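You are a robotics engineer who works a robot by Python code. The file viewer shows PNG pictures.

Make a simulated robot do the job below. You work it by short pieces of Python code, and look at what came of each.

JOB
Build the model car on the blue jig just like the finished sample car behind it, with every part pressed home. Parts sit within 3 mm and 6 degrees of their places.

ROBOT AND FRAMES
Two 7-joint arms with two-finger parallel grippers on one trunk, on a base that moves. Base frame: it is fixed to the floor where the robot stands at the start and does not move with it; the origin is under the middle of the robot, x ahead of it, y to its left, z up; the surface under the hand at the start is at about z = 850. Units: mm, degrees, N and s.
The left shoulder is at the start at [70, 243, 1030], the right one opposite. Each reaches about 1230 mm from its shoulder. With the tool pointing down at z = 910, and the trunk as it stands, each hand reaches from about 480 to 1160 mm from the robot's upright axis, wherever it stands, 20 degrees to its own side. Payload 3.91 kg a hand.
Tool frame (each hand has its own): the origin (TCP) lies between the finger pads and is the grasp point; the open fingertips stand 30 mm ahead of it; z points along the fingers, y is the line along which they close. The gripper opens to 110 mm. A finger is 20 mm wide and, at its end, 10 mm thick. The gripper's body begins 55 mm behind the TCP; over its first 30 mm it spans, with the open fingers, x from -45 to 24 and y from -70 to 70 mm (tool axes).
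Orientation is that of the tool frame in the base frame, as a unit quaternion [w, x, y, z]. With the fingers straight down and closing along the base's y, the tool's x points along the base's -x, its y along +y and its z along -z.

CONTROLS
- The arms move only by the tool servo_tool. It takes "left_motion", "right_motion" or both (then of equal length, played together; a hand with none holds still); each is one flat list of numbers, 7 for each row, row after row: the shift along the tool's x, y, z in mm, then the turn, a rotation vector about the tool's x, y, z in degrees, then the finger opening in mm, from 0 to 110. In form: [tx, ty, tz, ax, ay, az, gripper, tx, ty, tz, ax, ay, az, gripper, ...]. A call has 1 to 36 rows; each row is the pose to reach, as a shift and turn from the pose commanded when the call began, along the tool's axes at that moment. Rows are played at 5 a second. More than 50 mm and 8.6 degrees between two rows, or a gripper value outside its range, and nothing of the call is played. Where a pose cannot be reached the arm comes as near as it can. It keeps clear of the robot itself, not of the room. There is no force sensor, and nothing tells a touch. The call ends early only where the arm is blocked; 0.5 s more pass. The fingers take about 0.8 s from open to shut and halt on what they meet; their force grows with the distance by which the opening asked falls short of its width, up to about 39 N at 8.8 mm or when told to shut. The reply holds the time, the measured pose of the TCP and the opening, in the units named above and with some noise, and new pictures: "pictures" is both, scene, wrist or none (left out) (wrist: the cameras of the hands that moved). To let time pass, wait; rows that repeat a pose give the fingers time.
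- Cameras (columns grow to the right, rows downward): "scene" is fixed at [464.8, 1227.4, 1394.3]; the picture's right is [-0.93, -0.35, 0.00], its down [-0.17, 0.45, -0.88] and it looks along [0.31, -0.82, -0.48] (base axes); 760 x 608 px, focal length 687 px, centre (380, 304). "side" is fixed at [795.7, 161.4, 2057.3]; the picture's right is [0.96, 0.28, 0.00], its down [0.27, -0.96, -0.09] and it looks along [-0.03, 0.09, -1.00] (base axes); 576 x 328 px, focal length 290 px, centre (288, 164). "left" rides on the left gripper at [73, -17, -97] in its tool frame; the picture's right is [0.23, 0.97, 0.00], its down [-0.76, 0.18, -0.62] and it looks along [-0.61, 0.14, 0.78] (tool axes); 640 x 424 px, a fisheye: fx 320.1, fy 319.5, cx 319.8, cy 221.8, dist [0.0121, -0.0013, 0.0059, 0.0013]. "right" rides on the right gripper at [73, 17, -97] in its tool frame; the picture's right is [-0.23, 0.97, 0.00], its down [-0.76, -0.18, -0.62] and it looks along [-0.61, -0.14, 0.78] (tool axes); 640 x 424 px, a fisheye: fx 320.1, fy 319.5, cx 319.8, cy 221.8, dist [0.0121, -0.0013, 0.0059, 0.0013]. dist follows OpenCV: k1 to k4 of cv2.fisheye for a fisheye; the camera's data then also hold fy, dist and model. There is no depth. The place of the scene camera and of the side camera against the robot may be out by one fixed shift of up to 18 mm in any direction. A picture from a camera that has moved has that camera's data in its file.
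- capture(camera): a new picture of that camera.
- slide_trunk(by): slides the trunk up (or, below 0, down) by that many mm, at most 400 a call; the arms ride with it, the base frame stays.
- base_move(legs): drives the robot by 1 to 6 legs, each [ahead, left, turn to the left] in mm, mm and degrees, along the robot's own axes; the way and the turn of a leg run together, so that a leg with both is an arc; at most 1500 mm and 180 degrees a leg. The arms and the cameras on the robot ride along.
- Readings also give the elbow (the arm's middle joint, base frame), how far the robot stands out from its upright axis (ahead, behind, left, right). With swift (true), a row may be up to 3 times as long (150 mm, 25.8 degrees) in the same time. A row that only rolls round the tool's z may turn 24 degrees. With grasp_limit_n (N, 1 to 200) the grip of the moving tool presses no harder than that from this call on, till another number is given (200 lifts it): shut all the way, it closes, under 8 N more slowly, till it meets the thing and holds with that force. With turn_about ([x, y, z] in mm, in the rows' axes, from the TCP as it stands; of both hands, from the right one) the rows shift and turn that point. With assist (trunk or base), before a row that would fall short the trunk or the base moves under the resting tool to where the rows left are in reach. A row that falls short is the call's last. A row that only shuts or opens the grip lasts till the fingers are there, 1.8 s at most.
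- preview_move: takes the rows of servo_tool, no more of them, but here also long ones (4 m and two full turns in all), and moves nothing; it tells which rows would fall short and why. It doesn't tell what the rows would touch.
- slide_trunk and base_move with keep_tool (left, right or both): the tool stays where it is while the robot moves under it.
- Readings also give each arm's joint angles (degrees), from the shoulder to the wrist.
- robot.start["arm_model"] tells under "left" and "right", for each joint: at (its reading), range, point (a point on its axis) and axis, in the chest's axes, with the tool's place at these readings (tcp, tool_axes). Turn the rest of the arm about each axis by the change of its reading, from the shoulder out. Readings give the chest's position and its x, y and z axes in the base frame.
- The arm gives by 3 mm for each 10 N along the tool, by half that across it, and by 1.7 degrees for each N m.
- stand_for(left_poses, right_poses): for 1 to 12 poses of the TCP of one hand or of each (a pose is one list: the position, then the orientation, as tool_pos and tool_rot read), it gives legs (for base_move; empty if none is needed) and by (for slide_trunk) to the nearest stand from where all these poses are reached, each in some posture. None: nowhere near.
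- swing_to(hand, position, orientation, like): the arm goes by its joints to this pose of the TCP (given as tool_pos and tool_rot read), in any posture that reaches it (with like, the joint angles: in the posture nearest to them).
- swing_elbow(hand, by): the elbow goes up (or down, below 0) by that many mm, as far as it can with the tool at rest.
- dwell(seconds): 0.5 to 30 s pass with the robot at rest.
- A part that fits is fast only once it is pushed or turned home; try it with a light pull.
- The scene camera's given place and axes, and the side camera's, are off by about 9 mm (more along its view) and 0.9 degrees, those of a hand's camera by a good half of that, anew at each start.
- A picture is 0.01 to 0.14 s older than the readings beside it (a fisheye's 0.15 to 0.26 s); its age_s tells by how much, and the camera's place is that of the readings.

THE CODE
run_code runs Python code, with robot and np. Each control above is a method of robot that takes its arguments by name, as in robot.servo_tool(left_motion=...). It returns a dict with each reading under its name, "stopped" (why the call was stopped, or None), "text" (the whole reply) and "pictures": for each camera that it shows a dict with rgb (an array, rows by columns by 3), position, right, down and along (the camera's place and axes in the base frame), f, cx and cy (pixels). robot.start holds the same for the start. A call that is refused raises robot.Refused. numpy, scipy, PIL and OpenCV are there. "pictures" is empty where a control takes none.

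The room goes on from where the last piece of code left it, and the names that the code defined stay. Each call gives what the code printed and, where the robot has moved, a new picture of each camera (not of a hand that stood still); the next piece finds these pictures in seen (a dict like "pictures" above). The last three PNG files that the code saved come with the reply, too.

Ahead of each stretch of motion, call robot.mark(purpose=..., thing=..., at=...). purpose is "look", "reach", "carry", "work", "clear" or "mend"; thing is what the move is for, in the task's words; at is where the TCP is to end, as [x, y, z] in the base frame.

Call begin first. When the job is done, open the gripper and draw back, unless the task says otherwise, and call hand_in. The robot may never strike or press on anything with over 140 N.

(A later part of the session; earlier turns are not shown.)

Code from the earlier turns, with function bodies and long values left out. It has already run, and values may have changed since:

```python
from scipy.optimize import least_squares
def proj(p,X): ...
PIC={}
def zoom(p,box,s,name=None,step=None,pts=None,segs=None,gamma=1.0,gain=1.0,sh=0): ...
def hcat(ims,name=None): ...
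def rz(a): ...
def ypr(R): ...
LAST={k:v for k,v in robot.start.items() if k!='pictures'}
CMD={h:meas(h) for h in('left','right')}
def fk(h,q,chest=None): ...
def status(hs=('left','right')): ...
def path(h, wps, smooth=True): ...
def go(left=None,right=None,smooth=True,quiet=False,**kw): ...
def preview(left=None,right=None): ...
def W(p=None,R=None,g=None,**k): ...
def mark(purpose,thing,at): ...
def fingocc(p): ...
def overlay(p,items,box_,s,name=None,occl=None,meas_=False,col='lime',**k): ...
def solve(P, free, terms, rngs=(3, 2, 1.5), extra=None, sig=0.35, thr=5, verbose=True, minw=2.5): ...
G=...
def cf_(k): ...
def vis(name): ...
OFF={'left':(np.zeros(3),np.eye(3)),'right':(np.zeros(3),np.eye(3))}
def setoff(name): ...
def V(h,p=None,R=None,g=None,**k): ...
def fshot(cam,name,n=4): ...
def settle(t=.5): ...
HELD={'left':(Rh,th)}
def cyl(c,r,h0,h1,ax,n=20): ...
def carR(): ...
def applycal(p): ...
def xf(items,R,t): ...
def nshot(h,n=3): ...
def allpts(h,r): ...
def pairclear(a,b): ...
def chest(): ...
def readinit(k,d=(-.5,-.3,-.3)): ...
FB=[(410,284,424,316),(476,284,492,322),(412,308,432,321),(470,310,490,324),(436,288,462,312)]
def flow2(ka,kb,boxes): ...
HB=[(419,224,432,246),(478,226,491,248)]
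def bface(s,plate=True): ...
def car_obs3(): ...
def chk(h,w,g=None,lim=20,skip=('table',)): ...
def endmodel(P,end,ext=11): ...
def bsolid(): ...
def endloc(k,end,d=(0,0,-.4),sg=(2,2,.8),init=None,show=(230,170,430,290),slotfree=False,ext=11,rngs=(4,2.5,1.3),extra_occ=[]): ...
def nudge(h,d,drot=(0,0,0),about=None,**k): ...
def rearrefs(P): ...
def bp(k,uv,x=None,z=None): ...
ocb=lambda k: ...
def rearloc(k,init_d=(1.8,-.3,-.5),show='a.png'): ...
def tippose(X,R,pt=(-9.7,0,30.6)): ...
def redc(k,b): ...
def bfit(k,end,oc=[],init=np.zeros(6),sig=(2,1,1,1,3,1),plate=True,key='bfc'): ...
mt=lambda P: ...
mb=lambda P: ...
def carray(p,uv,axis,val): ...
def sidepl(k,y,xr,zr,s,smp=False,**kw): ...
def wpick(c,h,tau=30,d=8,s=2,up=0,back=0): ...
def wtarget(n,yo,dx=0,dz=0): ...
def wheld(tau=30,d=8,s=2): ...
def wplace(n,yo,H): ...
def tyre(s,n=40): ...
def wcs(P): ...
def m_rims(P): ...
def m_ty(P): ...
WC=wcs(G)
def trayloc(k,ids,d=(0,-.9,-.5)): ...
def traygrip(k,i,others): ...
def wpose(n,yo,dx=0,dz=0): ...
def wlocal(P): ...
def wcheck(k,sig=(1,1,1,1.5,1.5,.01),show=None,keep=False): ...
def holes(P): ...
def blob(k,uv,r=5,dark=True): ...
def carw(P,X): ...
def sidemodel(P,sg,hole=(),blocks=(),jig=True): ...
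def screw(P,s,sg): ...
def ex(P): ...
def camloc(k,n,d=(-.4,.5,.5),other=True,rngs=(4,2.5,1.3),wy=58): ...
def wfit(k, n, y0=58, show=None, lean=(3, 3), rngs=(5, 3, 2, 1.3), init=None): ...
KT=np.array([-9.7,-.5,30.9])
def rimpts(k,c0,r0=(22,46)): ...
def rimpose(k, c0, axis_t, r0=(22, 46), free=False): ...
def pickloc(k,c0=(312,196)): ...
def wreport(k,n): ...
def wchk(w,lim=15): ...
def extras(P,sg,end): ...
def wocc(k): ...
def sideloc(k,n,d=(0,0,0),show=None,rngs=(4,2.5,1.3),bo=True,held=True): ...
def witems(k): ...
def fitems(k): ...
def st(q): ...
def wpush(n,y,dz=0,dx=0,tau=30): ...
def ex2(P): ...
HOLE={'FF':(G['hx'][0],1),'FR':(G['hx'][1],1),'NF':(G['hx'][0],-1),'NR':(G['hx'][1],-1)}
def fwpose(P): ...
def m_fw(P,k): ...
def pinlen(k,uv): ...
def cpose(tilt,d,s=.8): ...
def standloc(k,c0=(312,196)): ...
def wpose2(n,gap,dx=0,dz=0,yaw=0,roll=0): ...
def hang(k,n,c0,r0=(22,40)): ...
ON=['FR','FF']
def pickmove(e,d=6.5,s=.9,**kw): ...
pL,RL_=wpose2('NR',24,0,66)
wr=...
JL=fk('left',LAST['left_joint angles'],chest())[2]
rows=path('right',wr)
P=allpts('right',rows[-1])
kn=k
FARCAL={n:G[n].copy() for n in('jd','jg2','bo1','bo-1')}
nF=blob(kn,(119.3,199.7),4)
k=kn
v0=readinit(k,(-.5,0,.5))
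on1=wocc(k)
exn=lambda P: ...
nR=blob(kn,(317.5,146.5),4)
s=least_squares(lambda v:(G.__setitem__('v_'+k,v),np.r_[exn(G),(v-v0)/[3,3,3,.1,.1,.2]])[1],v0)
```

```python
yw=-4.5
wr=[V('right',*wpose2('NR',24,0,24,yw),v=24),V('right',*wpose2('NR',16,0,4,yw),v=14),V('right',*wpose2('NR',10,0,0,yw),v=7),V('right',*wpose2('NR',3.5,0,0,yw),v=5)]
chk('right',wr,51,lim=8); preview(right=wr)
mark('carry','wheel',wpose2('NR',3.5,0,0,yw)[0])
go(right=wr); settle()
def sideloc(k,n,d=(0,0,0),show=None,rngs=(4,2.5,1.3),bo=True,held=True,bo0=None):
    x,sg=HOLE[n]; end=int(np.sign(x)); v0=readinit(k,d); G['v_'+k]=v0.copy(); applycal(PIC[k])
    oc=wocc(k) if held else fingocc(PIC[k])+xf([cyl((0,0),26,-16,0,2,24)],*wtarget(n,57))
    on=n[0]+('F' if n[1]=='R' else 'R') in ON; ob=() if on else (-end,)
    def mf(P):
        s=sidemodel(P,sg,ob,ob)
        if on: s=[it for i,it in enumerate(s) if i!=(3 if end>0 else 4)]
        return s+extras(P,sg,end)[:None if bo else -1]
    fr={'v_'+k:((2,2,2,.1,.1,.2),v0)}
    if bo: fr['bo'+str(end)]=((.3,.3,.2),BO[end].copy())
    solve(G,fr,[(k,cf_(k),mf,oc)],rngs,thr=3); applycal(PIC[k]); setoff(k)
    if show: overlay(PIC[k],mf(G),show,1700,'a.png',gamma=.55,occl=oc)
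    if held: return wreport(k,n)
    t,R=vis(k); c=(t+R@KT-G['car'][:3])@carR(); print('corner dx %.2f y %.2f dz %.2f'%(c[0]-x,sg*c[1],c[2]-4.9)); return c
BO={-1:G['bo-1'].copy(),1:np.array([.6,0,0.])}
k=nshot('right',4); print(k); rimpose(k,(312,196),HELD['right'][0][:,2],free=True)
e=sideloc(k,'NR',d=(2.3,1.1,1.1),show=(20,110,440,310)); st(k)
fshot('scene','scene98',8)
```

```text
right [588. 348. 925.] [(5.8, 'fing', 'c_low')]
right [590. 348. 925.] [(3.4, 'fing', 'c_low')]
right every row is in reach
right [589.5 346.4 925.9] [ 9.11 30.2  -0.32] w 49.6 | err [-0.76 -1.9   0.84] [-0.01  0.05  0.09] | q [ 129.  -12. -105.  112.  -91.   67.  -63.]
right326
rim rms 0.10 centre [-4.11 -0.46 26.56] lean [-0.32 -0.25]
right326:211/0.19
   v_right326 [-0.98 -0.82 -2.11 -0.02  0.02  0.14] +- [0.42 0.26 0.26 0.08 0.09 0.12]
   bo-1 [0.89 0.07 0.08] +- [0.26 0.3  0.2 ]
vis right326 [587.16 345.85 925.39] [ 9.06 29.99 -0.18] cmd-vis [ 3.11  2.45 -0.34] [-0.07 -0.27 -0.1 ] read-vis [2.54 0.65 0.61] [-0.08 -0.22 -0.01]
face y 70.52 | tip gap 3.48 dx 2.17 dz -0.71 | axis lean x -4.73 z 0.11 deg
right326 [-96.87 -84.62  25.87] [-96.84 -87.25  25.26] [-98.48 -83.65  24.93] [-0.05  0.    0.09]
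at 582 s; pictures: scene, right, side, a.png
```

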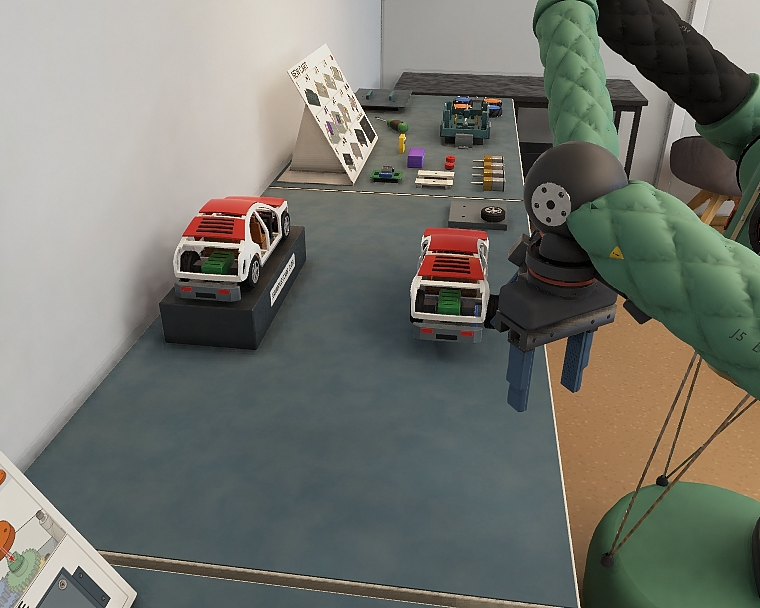

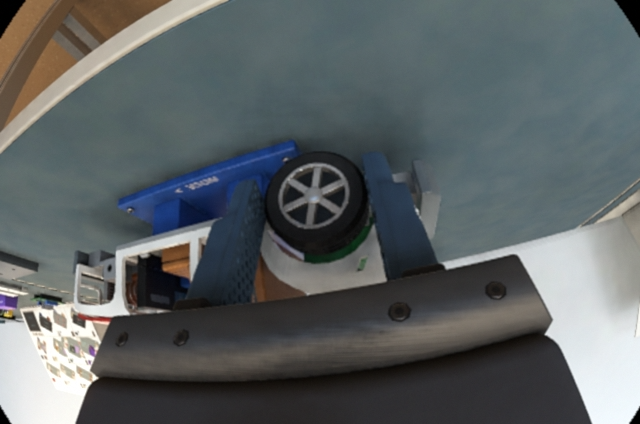

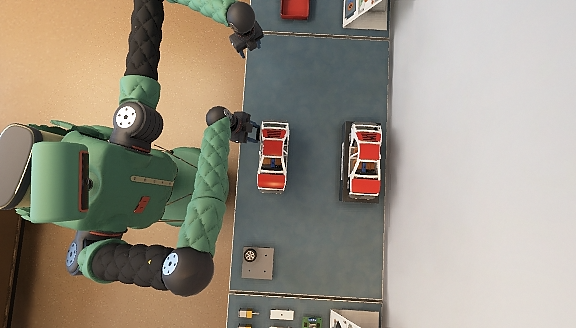

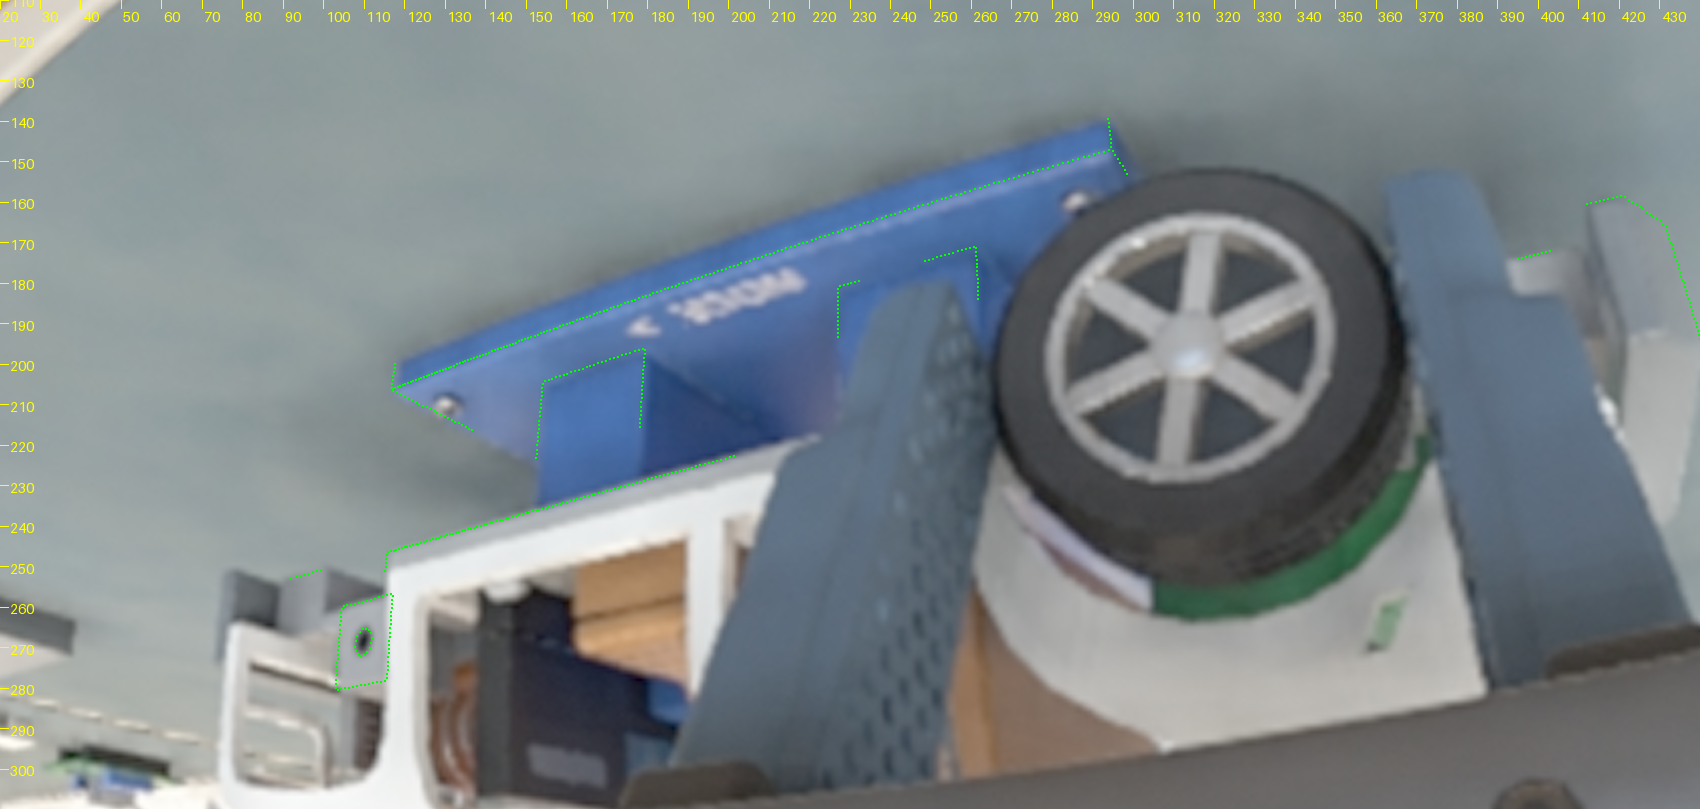

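```python
go(right=[nudge('right',[-2.0,2.0,.7],v=1.6)],smooth=False); settle()
k=nshot('right',4); e=sideloc(k,'NR',d=(2.3,1.1,.8),rngs=(3,2,1.3)); st(k)
```

```text
right [591.6 349.1 925.5] [ 9.11 30.2  -0.32] w 49.6 | err [-0.13 -1.62 -0.26] [-0.01  0.05  0.09] | q [ 129.  -13. -105.  112.  -91.   67.  -64.]
right327:209/0.23
   v_right327 [-1.36 -0.07 -2.88  0.03  0.04 -0.01] +- [0.4  0.26 0.25 0.08 0.09 0.11]
   bo-1 [0.96 0.09 0.08] +- [0.25 0.29 0.19]
vis right327 [589.15 348.57 925.6 ] [ 8.99 30.05 -0.27] cmd-vis [2.58 2.14 0.16] [-0.01 -0.21  0.01] read-vis [2.75 0.83 0.  ] [-0.02 -0.15  0.1 ]
face y 67.92 | tip gap 0.88 dx 0.11 dz -0.46 | axis lean x -4.84 z 0.05 deg
right327 [-99.16 -81.79  25.47] [-99.01 -84.66  25.47] [-100.48  -81.65   25.63] [-0.05  0.    0.09]
at 583 s; pictures: scene, side
```

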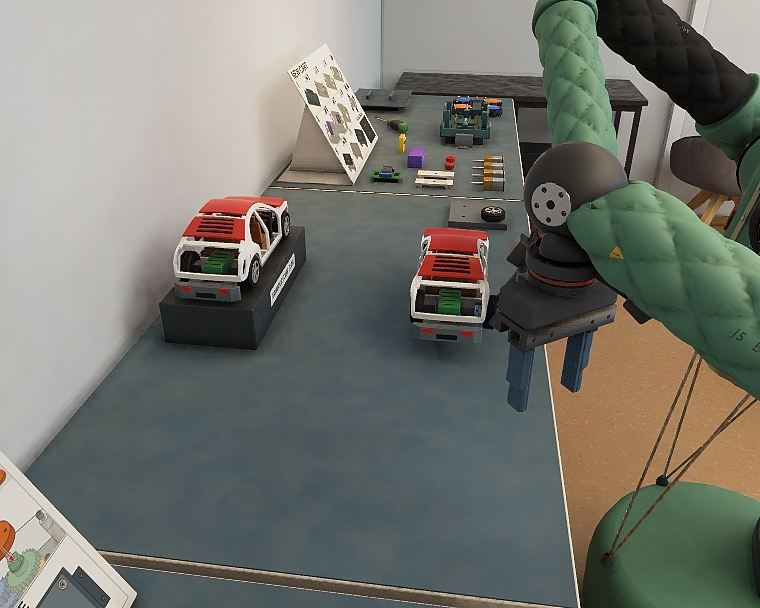

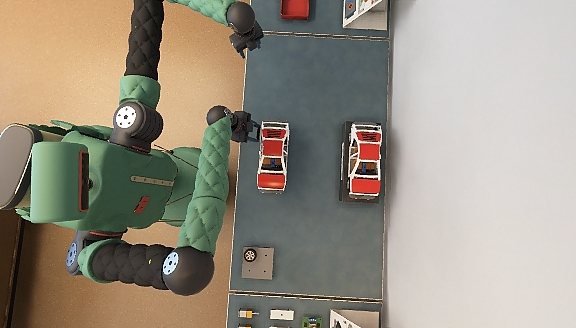

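```python
mark('work','wheel',wpose2('NR',-7,0,0,yw)[0])
go(right=[nudge('right',[0,4.5,.35],v=1.6)],smooth=False); settle()
k=nshot('right',4); e=sideloc(k,'NR',d=(2.6,.8,.4),rngs=(3,2,1.3)); st(k); rimpose(k,(312,196),HELD['right'][0][:,2],free=True)
fshot('scene','scene99',6); flow2('scene98','scene99',FB[:4]+HB)
```

```text
right [595.4 350.3 926.4] [ 8.89 30.08 -0.37] w 49.6 | err [-0.7  -1.49  0.29] [-0.07  0.16 -0.16] | q [ 128.  -13. -105.  111.  -91.   68.  -64.]
right328:221/0.20
   v_right328 [-2.   -1.97 -2.01 -0.01  0.02  0.01] +- [0.4  0.25 0.25 0.08 0.08 0.11]
   bo-1 [1.08 0.07 0.11] +- [0.25 0.28 0.19]
vis right328 [592.4  349.55 925.63] [ 8.95 29.93 -0.35] cmd-vis [3.69 2.24 0.48] [ 0.07 -0.31  0.09] read-vis [3.   0.85 0.87] [ 0.   -0.15 -0.07]
face y 64.57 | tip gap -2.46 dx 0.03 dz -0.53 | axis lean x -4.92 z 0.16 deg
right328 [-99.29 -78.16  26.37] [-99.18 -81.27  25.5 ] [-100.48  -77.15   25.98] [-0.17 -0.03 -0.16]
rim rms 0.09 centre [-4.15 -0.49 26.67] lean [-0.05 -0.35]
(410, 284) [-0.02  0.03] 0.999
(476, 284) [-0.04 -0.03] 0.987
(412, 308) [-0.03  0.08] 0.998
(470, 310) [-0.11  0.08] 0.977
(419, 224) [-0.01  0.  ] 0.999
(478, 226) [0.01 0.  ] 1.0
at 584 s; pictures: scene, right, side
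```

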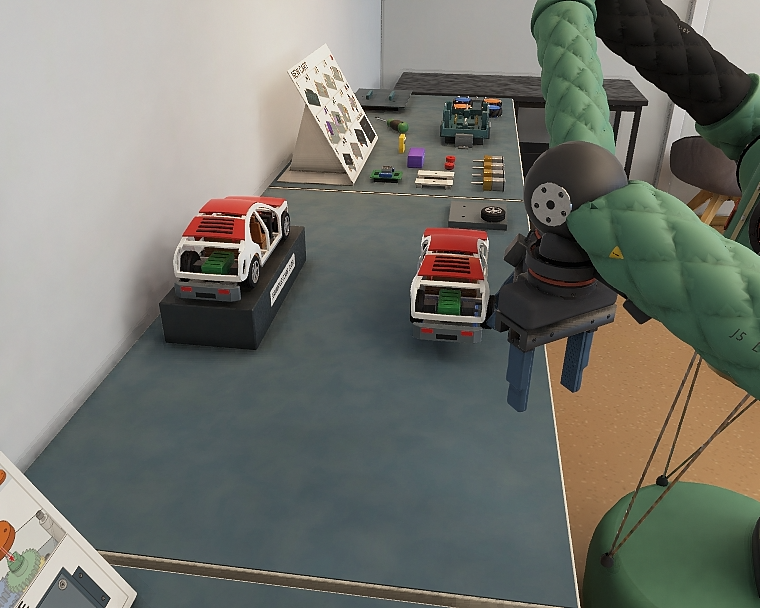

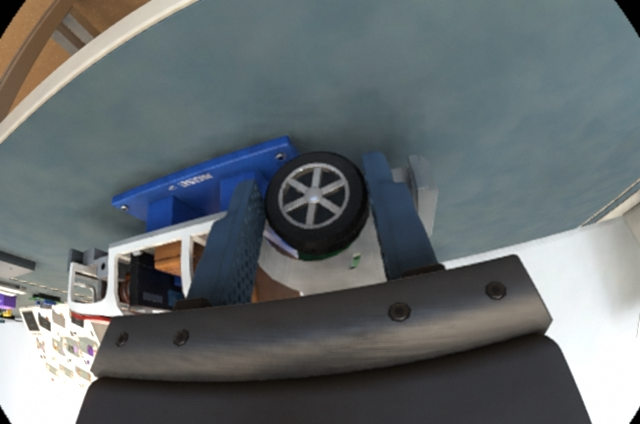

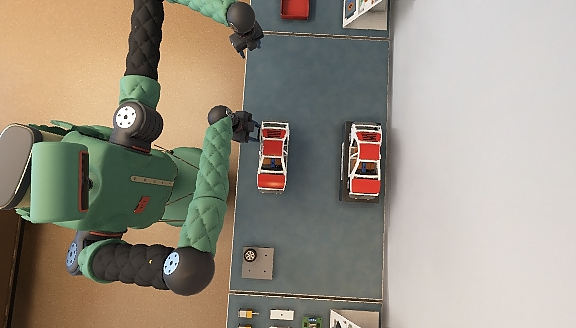

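```python
go(right=[nudge('right',[0.2,4.6,0],v=1.6)],smooth=False); settle()
k=nshot('right',4); e=sideloc(k,'NR',d=(2.8,.8,.6),rngs=(3,2,1.3)); st(k); rimpose(k,(312,196),HELD['right'][0][:,2],free=True)
fshot('scene','scene100',6); flow2('scene98','scene100',FB[:1]+FB[2:3]+HB)
hcat([zoom(PIC[k],(240,135,420,290),5,gamma=.6),zoom(PIC['scene100'],(462,282,507,327),17.2,gamma=.5)],'a.png')
```

```text
right [599.6 351.7 927.4] [ 8.89 30.08 -0.37] w 49.6 | err [-1.01 -0.99  1.29] [-0.07  0.16 -0.16] | q [ 128.  -13. -105.  111.  -91.   68.  -64.]
right329:222/0.16
   v_right329 [-1.67 -1.93 -1.8   0.   -0.01  0.08] +- [0.39 0.25 0.25 0.08 0.08 0.11]
   bo-1 [0.89 0.08 0.07] +- [0.25 0.28 0.19]
vis right329 [597.57 350.12 925.97] [ 8.94 29.89 -0.29] cmd-vis [3.04 2.57 0.14] [ 0.03 -0.36  0.07] read-vis [2.03 1.58 1.43] [-0.04 -0.2  -0.09]
face y 59.43 | tip gap -7.60 dx 0.67 dz -0.22 | axis lean x -4.90 z 0.21 deg
right329 [-99.55 -73.77  27.27] [-98.51 -76.11  25.84] [-100.28  -72.55   25.98] [-0.17 -0.03 -0.16]
rim rms 0.10 centre [-4.04 -0.47 26.5 ] lean [-0.32 -0.31]
(410, 284) [-0.01  0.05] 0.999
(412, 308) [-0.03  0.09] 0.998
(419, 224) [-0.    0.01] 0.999
(478, 226) [-0.02  0.  ] 0.999
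at 586 s; pictures: scene, right, side, a.png
```

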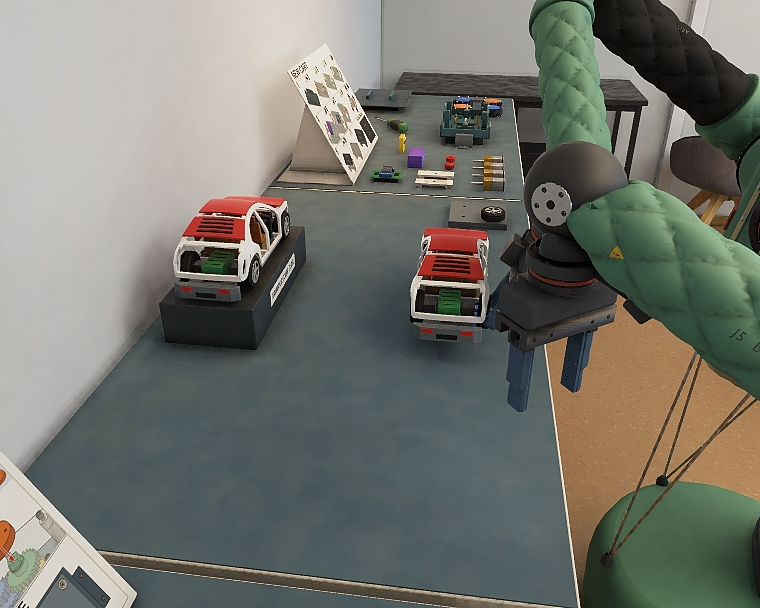

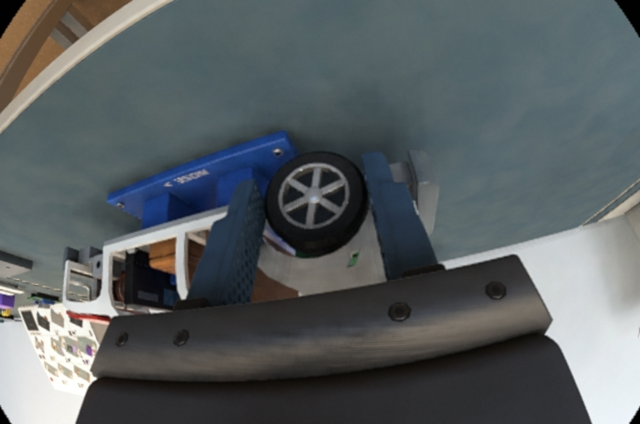

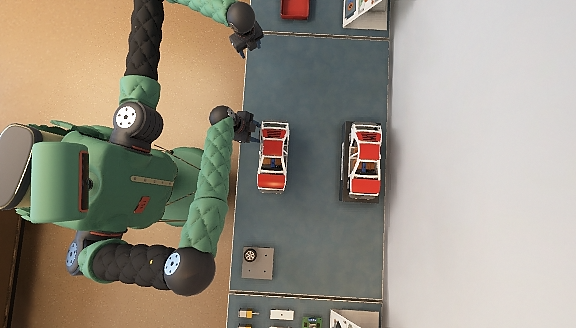

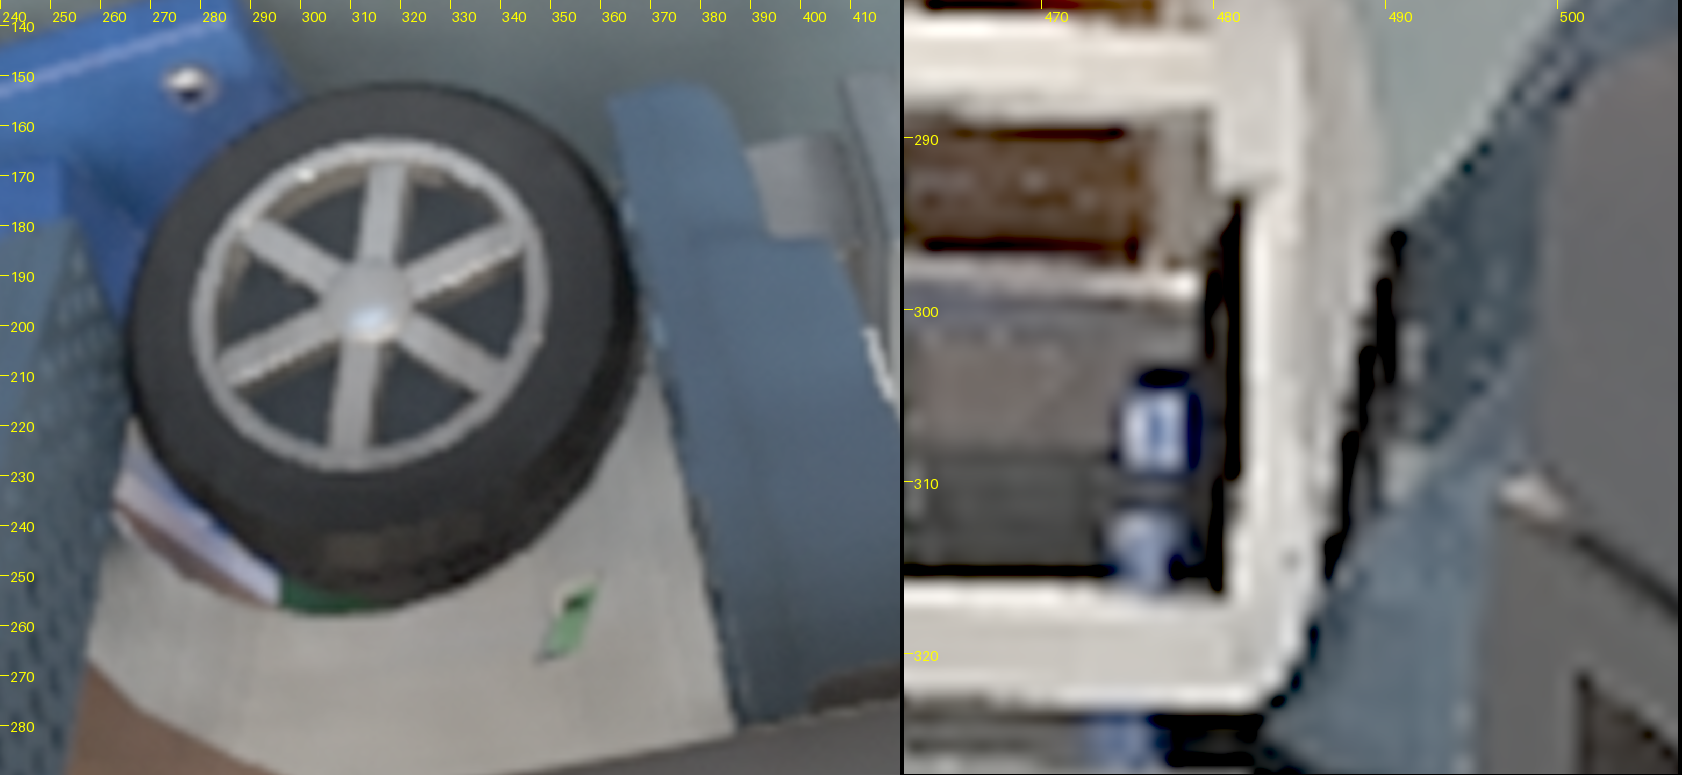

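```python
import inspect
print(OFF, HOLE, WC, ON)
status()
```

```text
{'left': (array([ 0.3, -1.1, -2.7]), array([[1., 0., 0.],
       [0., 1., 0.],
       [0., 0., 1.]])), 'right': (array([3.04, 2.57, 0.14]), array([[ 1.  , -0.  , -0.01],
       [ 0.  ,  1.  , -0.  ],
       [ 0.01,  0.  ,  1.  ]]))} {'FF': (np.float64(89.19068350186869), 1), 'FR': (np.float64(-94.6063746727199), 1), 'NF': (np.float64(89.19068350186869), -1), 'NR': (np.float64(-94.6063746727199), -1)} [array([ 730.3 , -181.12,  880.79]), array([ 716.14, -120.87,  880.79]), array([ 790.82, -166.92,  880.79]), array([ 776.5 , -106.67,  880.79])] ['FR', 'FF']
left [ 497.8  640.2 1011.7] [-40.24  -0.04   0.11] w 60.0 | err [-2.2  0.2  1.7] [ 0.11 -0.04 -0.24] | q [ 102.  109.  -76.  128.  103. -112.  -19.]
right [599.6 351.7 927.4] [ 8.89 30.08 -0.37] w 49.6 | err [-1.01 -0.99  1.29] [-0.07  0.16 -0.16] | q [ 128.  -13. -105.  111.  -91.   67.  -64.]
at 586 s; pictures: none, as the robot has not moved
```

```python
mark('clear','near rear wheel',CMD['right'][0])
go(right=[W(g=56,n=1),W(g=56,n=4)],smooth=False,grasp_limit_n=5); settle(); status(['right'])
print(list(PIC)[-8:])
```

```text
right [599.4 350.7 926.4] [ 9.43 30.06 -0.63] w 56.8 | err [-1.21 -1.99  0.29] [-0.3   0.14  0.25] | q [ 128.  -13. -105.  111.  -91.   68.  -65.]
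right [599.5 350.7 926.4] [ 9.43 30.06 -0.63] w 56.8 | err [-1.11 -1.99  0.29] [-0.3   0.14  0.25] | q [ 128.  -13. -105.  111.  -91.   68.  -65.]
['right325', 'right326', 'scene98', 'right327', 'right328', 'scene99', 'right329', 'scene100']
at 589 s; pictures: scene, right, side
```

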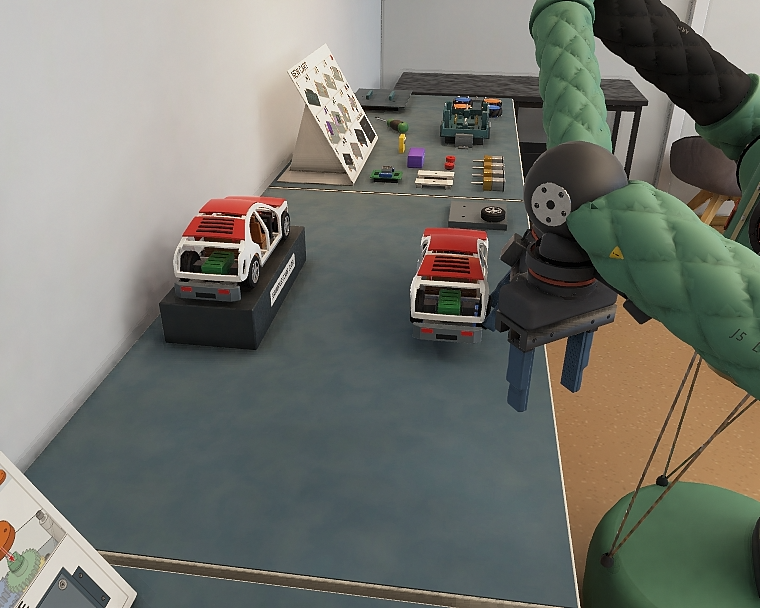

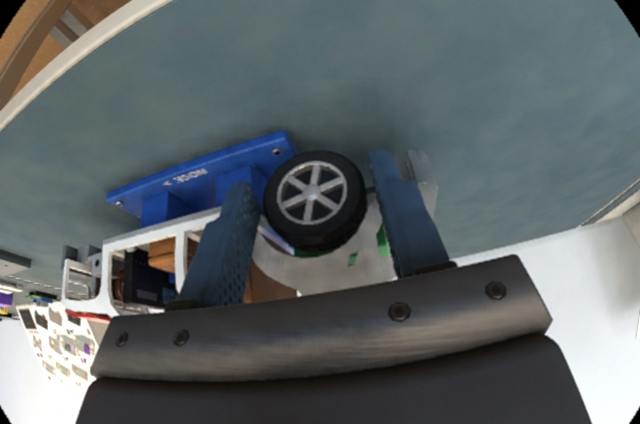

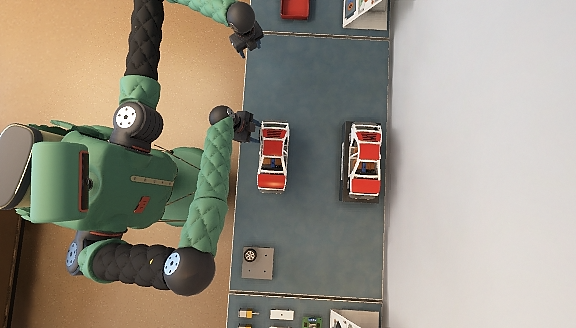

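```python
k=nshot('right'); c=sideloc(k,'NR',d=(2.5,1,.8),held=False); hang(k,'NR',(313,194)); print(OFF['right'][0])
zoom(PIC[k],(200,120,460,300),5,'a.png',gamma=.6)
p,R=wpush('NR',72,dz=-2); print(p+OFF['right'][0], CMD['right'][0], (p+OFF['right'][0]-CMD['right'][0])@carR(), ypr(R), ypr(CMD['right'][1]))
```

```text
right330:229/0.19
   v_right330 [-1.9  -1.15 -3.18  0.01  0.04  0.  ] +- [0.38 0.25 0.25 0.08 0.08 0.11]
   bo-1 [0.97 0.06 0.1 ] +- [0.24 0.27 0.18]
vis right330 [597.05 350.5  926.32] [ 9.41 30.09 -0.47] cmd-vis [ 3.57  2.2  -0.21] [ 0.16 -0.14 -0.31] read-vis [2.45 0.2  0.08] [-0.14  0.   -0.06]
corner dx -1.82 y 52.79 dz -0.59
rms 0.11 face: dx -1.68 y 59.55 dz -1.55  lean x -4.5 z -2.7 | at mouth dx 0.02 dz -0.53
[ 3.57  2.2  -0.21]
[582.8  344.3  924.74] [600.61 352.69 926.11] [  3.9  -19.31  -1.37] [13.8 30.  -0. ] [ 9.02 30.25 -0.32]
at 589 s; pictures: a.png
```

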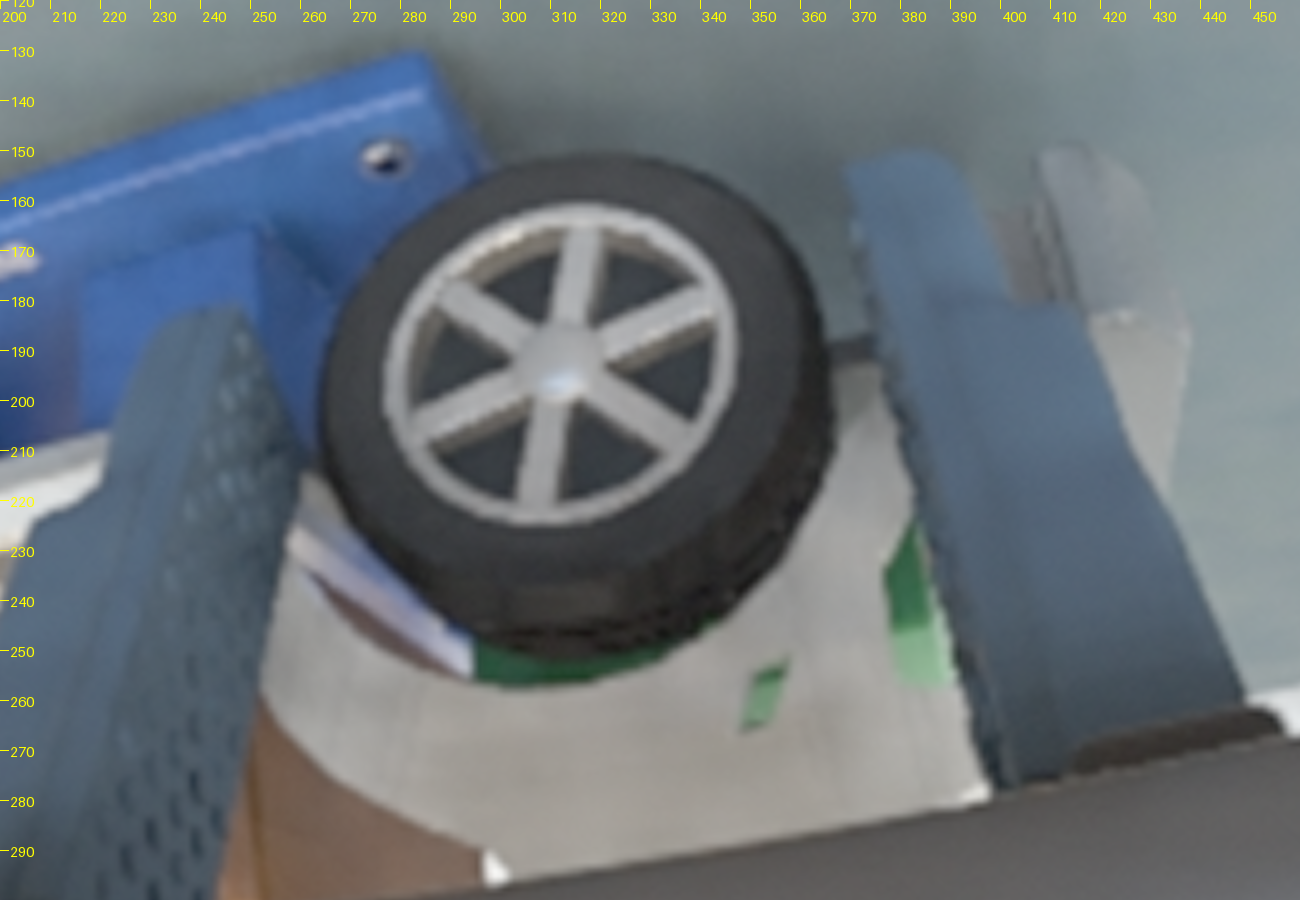

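```python
OFF['right']=(np.array([3.1,2.4,0.1]),rz(-0.1))
w2=V('right',*wpush('NR',70,dz=-1.5,dx=-1.5),v=10)
mark('clear','near rear wheel',w2['p'])
go(right=[nudge('right',[-.5,-10,-.4],v=8),w2]); settle()
k=nshot('right'); c=sideloc(k,'NR',d=(2.5,1,.8),held=False); hang(k,'NR',(322,205)); print(OFF['right'][0])
zoom(PIC[k],(200,120,460,300),5,'a.png',gamma=.6)
```

```text
right [582.6 344.9 927. ] [13.8  30.11 -0.03] w 56.8 | err [-1.31 -1.54  1.45] [ 0.   -0.11  0.09] | q [ 128.  -12. -104.  114.  -93.   66.  -66.]
right331:206/0.21
   v_right331 [-1.75 -1.09 -0.64  0.06 -0.02 -0.01] +- [0.42 0.27 0.27 0.08 0.09 0.12]
   bo-1 [0.84 0.12 0.04] +- [0.28 0.28 0.18]
vis right331 [580.72 344.25 926.63] [13.79 29.84  0.03] cmd-vis [ 3.19  2.19 -1.08] [ 0.01 -0.16 -0.11] read-vis [2.28 0.35 0.87] [-0.1  -0.18 -0.04]
corner dx -1.74 y 70.10 dz -0.38
rms 0.09 face: dx -1.85 y 59.27 dz -1.30  lean x -4.8 z -2.2 | at mouth dx -0.05 dz -0.49
[ 3.19  2.19 -1.08]
at 590 s; pictures: scene, right, side, a.png
```

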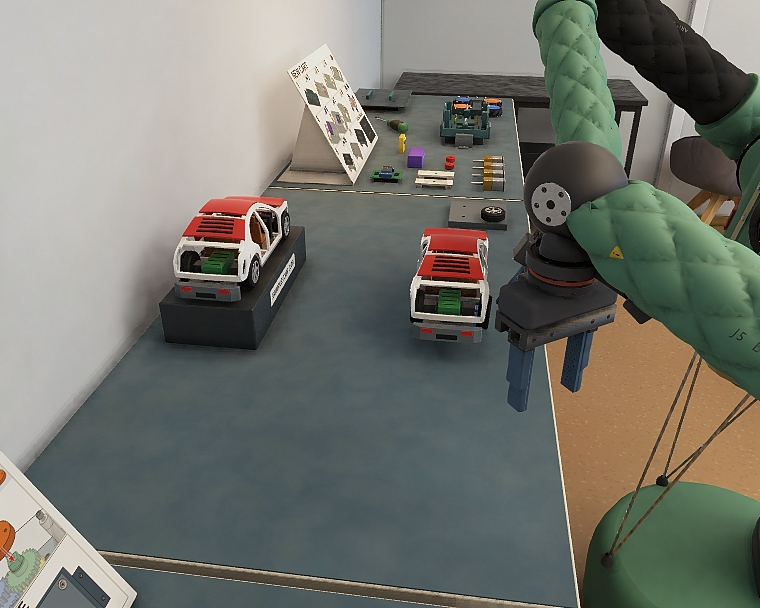

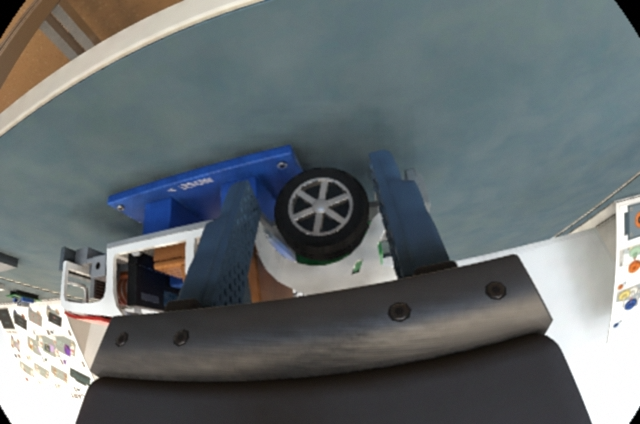

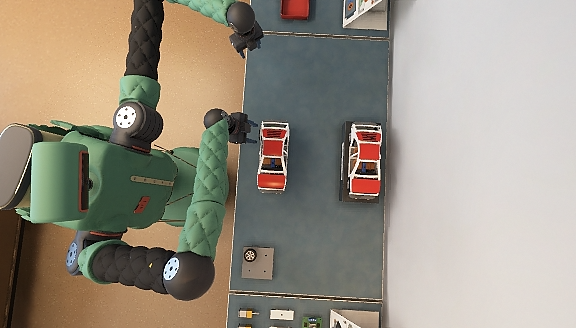

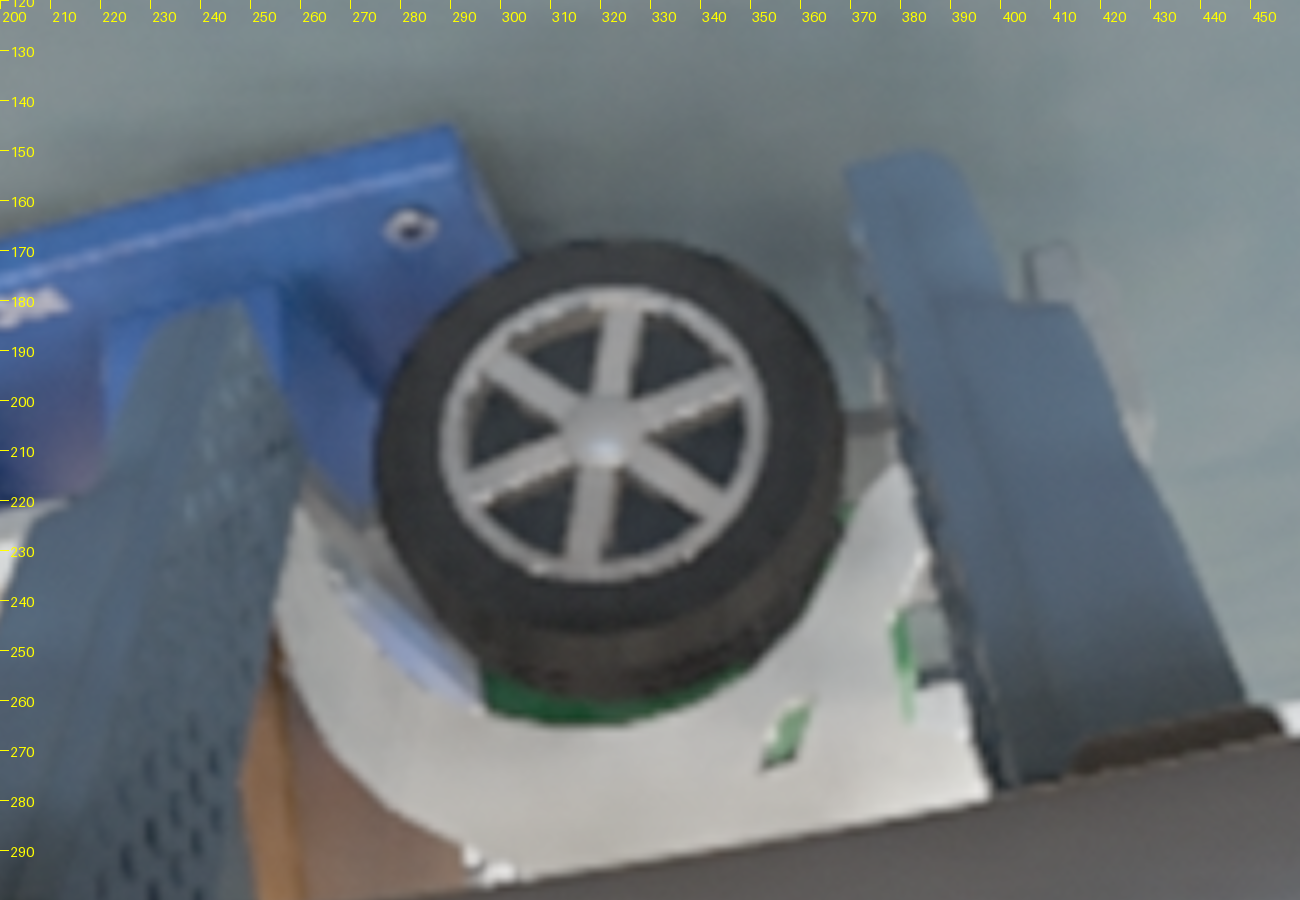

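```python
OFF['right']=(np.array([3.1,2.3,-0.3]),rz(-0.1))
w3=V('right',*wpush('NR',55.3,dz=0,dx=0),v=1.5)
mark('work','near rear wheel',w3['p'])
go(right=[W(g=0,n=1),W(g=0,n=3)],smooth=False,grasp_limit_n=200,quiet=True)
go(right=[V('right',*wpush('NR',63,dz=-1.5,dx=-1.8),v=4),V('right',*wpush('NR',59,dz=-.5,dx=-.7),v=1.5),w3]); settle()
k=nshot('right'); c=sideloc(k,'NR',d=(2.5,.6,.8),held=False); print(OFF['right'][0])
zoom(PIC[k],(200,100,460,300),5,'a.png',gamma=.6)
```

```text
right [596.3 346.1 927.6] [13.96 29.99 -0.17] w 0.0 | err [-2.25 -2.29  0.94] [-0.15 -0.02  0.17] | q [ 128.  -11. -105.  113.  -93.   66.  -68.]
right332:264/0.20
   v_right332 [-1.49 -1.79 -1.68 -0.04 -0.02  0.14] +- [0.35 0.23 0.21 0.07 0.08 0.11]
   bo-1 [0.9  0.05 0.1 ] +- [0.23 0.29 0.2 ]
vis right332 [593.46 346.02 927.38] [13.93 29.93 -0.02] cmd-vis [ 5.08  2.37 -0.72] [ 0.04 -0.07 -0.22] read-vis [2.94 0.08 0.22] [ 0.01 -0.18 -0.02]
corner dx -0.45 y 57.27 dz 0.39
[ 5.08  2.37 -0.72]
at 594 s; pictures: scene, right, side, a.png
```

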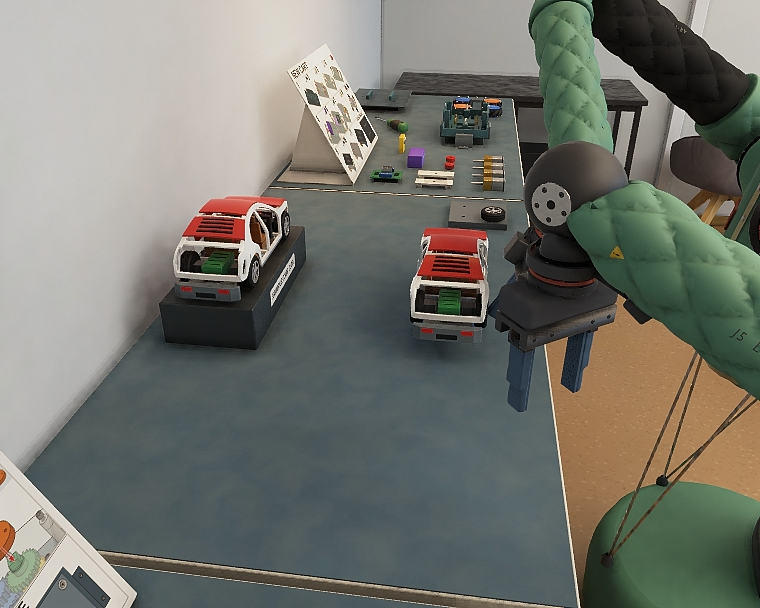

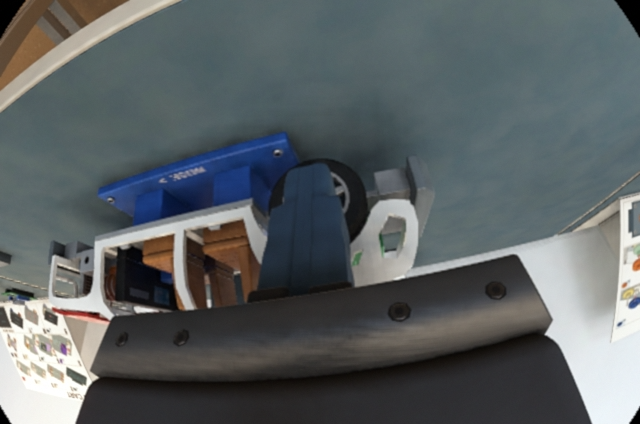

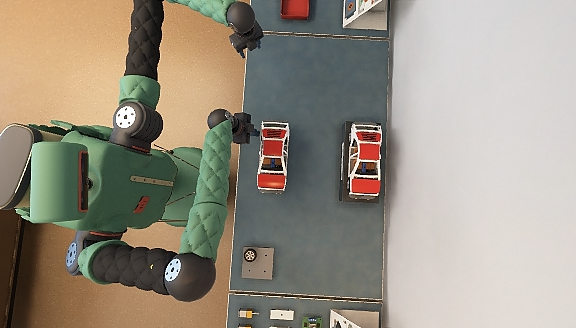

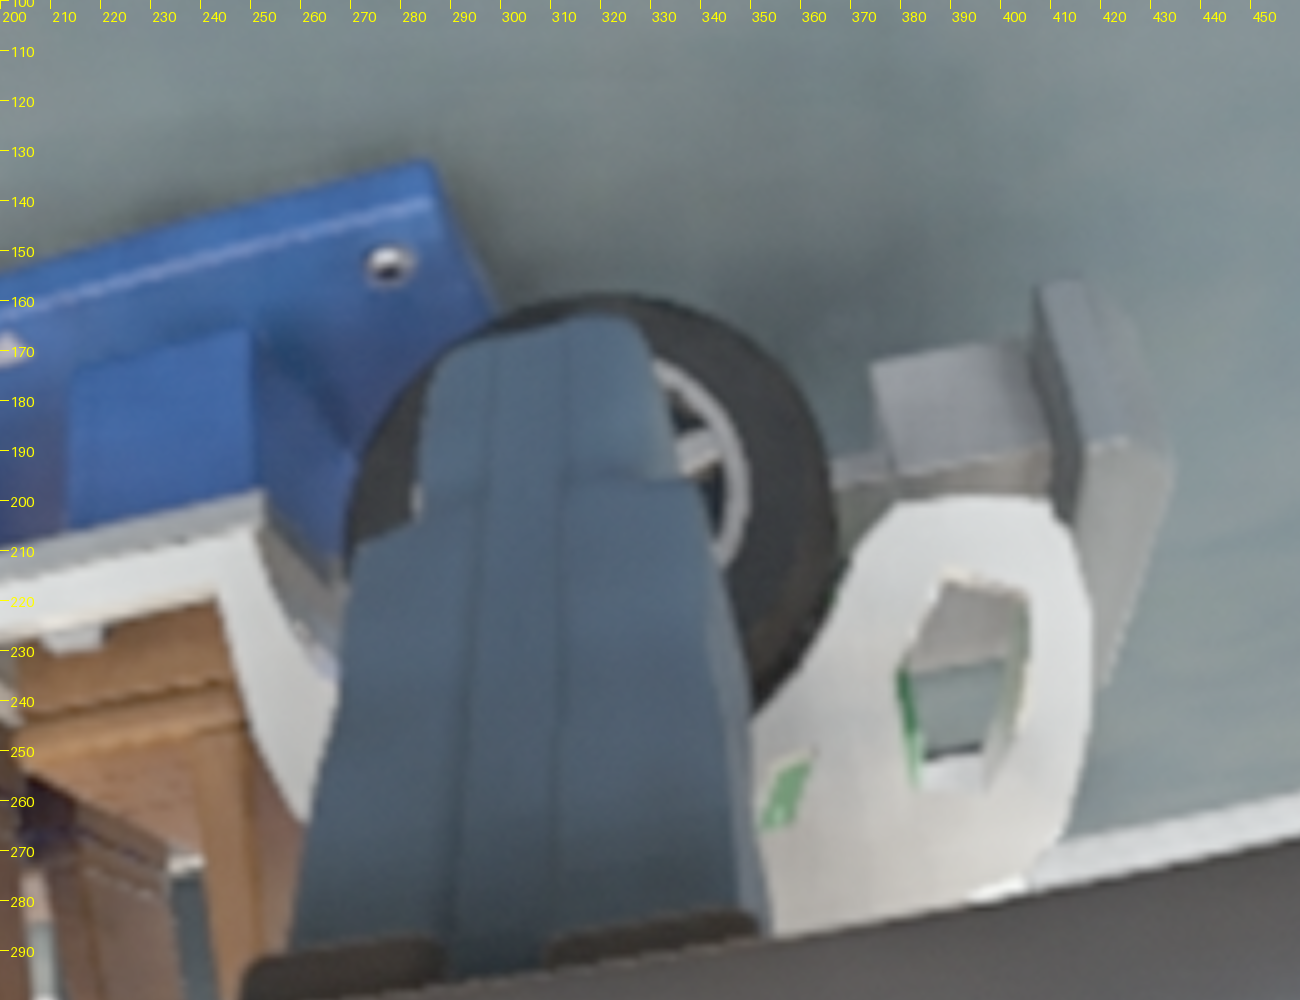

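```python
go(right=[nudge('right',[0.2,5.6,-1.2],v=1.5),W(n=2)]); settle()
k=nshot('right'); c=sideloc(k,'NR',d=(2.7,.4,.5),held=False); print(OFF['right'][0])
fshot('scene','scene101',4); flow2('scene100','scene101',FB[:4]+HB)
```

```text
right [596.6 346.6 926. ] [13.95 29.39 -0.22] w 0.0 | err [-7.43 -2.93  0.54] [-0.33  0.54  0.15] | q [ 127.  -11. -105.  112.  -93.   66.  -69.]
right333:267/0.23
   v_right333 [-2.31 -2.05 -2.24 -0.03  0.02  0.19] +- [0.35 0.23 0.21 0.07 0.08 0.1 ]
   bo-1 [0.85 0.04 0.1 ] +- [0.24 0.29 0.19]
vis right333 [593.85 345.87 925.69] [14.12 29.41 -0.01] cmd-vis [10.19  3.66 -0.23] [ 0.15 -0.57 -0.42] read-vis [2.75 0.73 0.31] [-0.18 -0.02 -0.27]
corner dx -0.30 y 57.13 dz -1.51
[10.19  3.66 -0.23]
(410, 284) [-0.24 -0.16] 0.994
(476, 284) [-0.12  0.1 ] 0.88
(412, 308) [-0.15 -0.16] 0.996
(470, 310) [-0.15 -0.11] 0.951
(419, 224) [-0.24 -0.06] 0.956
(478, 226) [-0.37 -0.13] 0.952
at 596 s; pictures: scene, side
```

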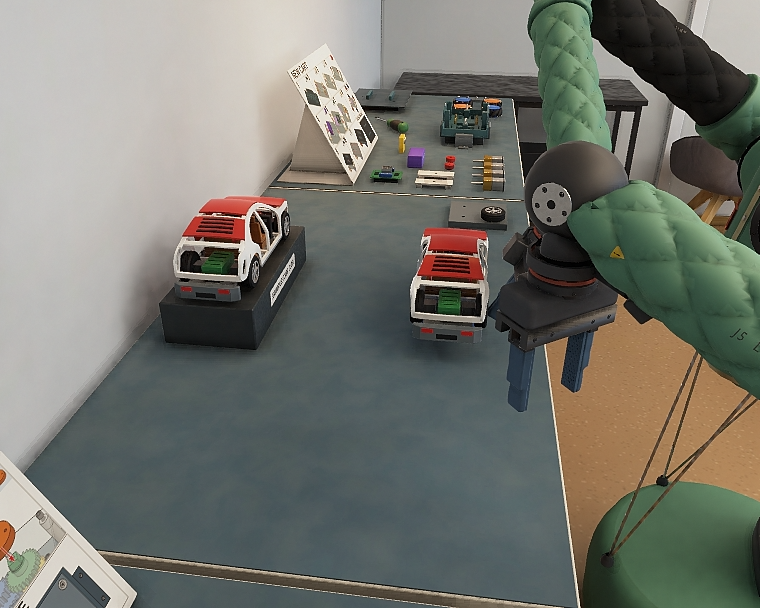

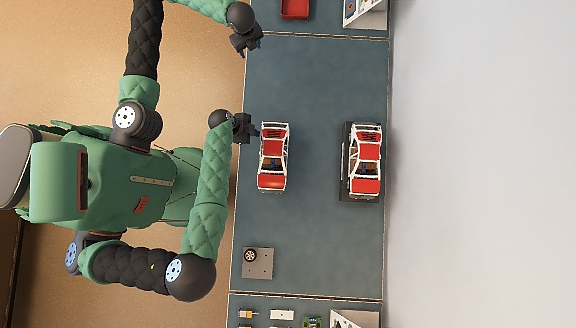

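```python
OFF['right']=(np.array([3.1,2.3,-0.3]),rz(-0.1))
w3=V('right',*wpush('NR',80,dz=8),g=58,v=8)
mark('clear','near rear wheel',w3['p'])
go(right=[nudge('right',[0,-8,1.6],v=4),V('right',*wpush('NR',66),g=0,v=6),w3]); settle(.6)
k=nshot('right'); c=sideloc(k,'NR',d=(2.5,.6,.8),held=False)
print(proj(PIC[k],np.array([wtarget('NR',55.3)[1]])))
hang(k,'NR',tuple(proj(PIC[k],np.array([wtarget('NR',55.3)[1]]))[0]),r0=(18,36)); print(OFF['right'][0])
zoom(PIC[k],(200,100,460,300),5,'a.png',gamma=.6)
```

```text
right [574.1 340.9 935.5] [13.92 30.   -0.04] w 58.2 | err [-0.45 -1.6   0.86] [-0.04 -0.01  0.2 ] | q [ 129.  -11. -104.  115.  -92.   66.  -66.]
right334:210/0.19
   v_right334 [-1.57 -1.79 -0.6   0.03  0.02  0.04] +- [0.43 0.32 0.29 0.08 0.09 0.12]
   bo-1 [0.89 0.09 0.07] +- [0.26 0.29 0.19]
vis right334 [571.67 340.65 935.26] [13.8  30.    0.05] cmd-vis [ 2.89  1.85 -0.62] [-0.04 -0.01 -0.13] read-vis [2.53 0.25 0.04] [-0.05 -0.01 -0.04]
corner dx -0.42 y 79.68 dz 8.32
[[322.31 203.09]]
rms 0.11 face: dx 0.11 y 54.96 dz -0.08  lean x -0.6 z 0.2 | at mouth dx 0.29 dz -0.15
[ 2.89  1.85 -0.62]
at 598 s; pictures: scene, right, side, a.png
```

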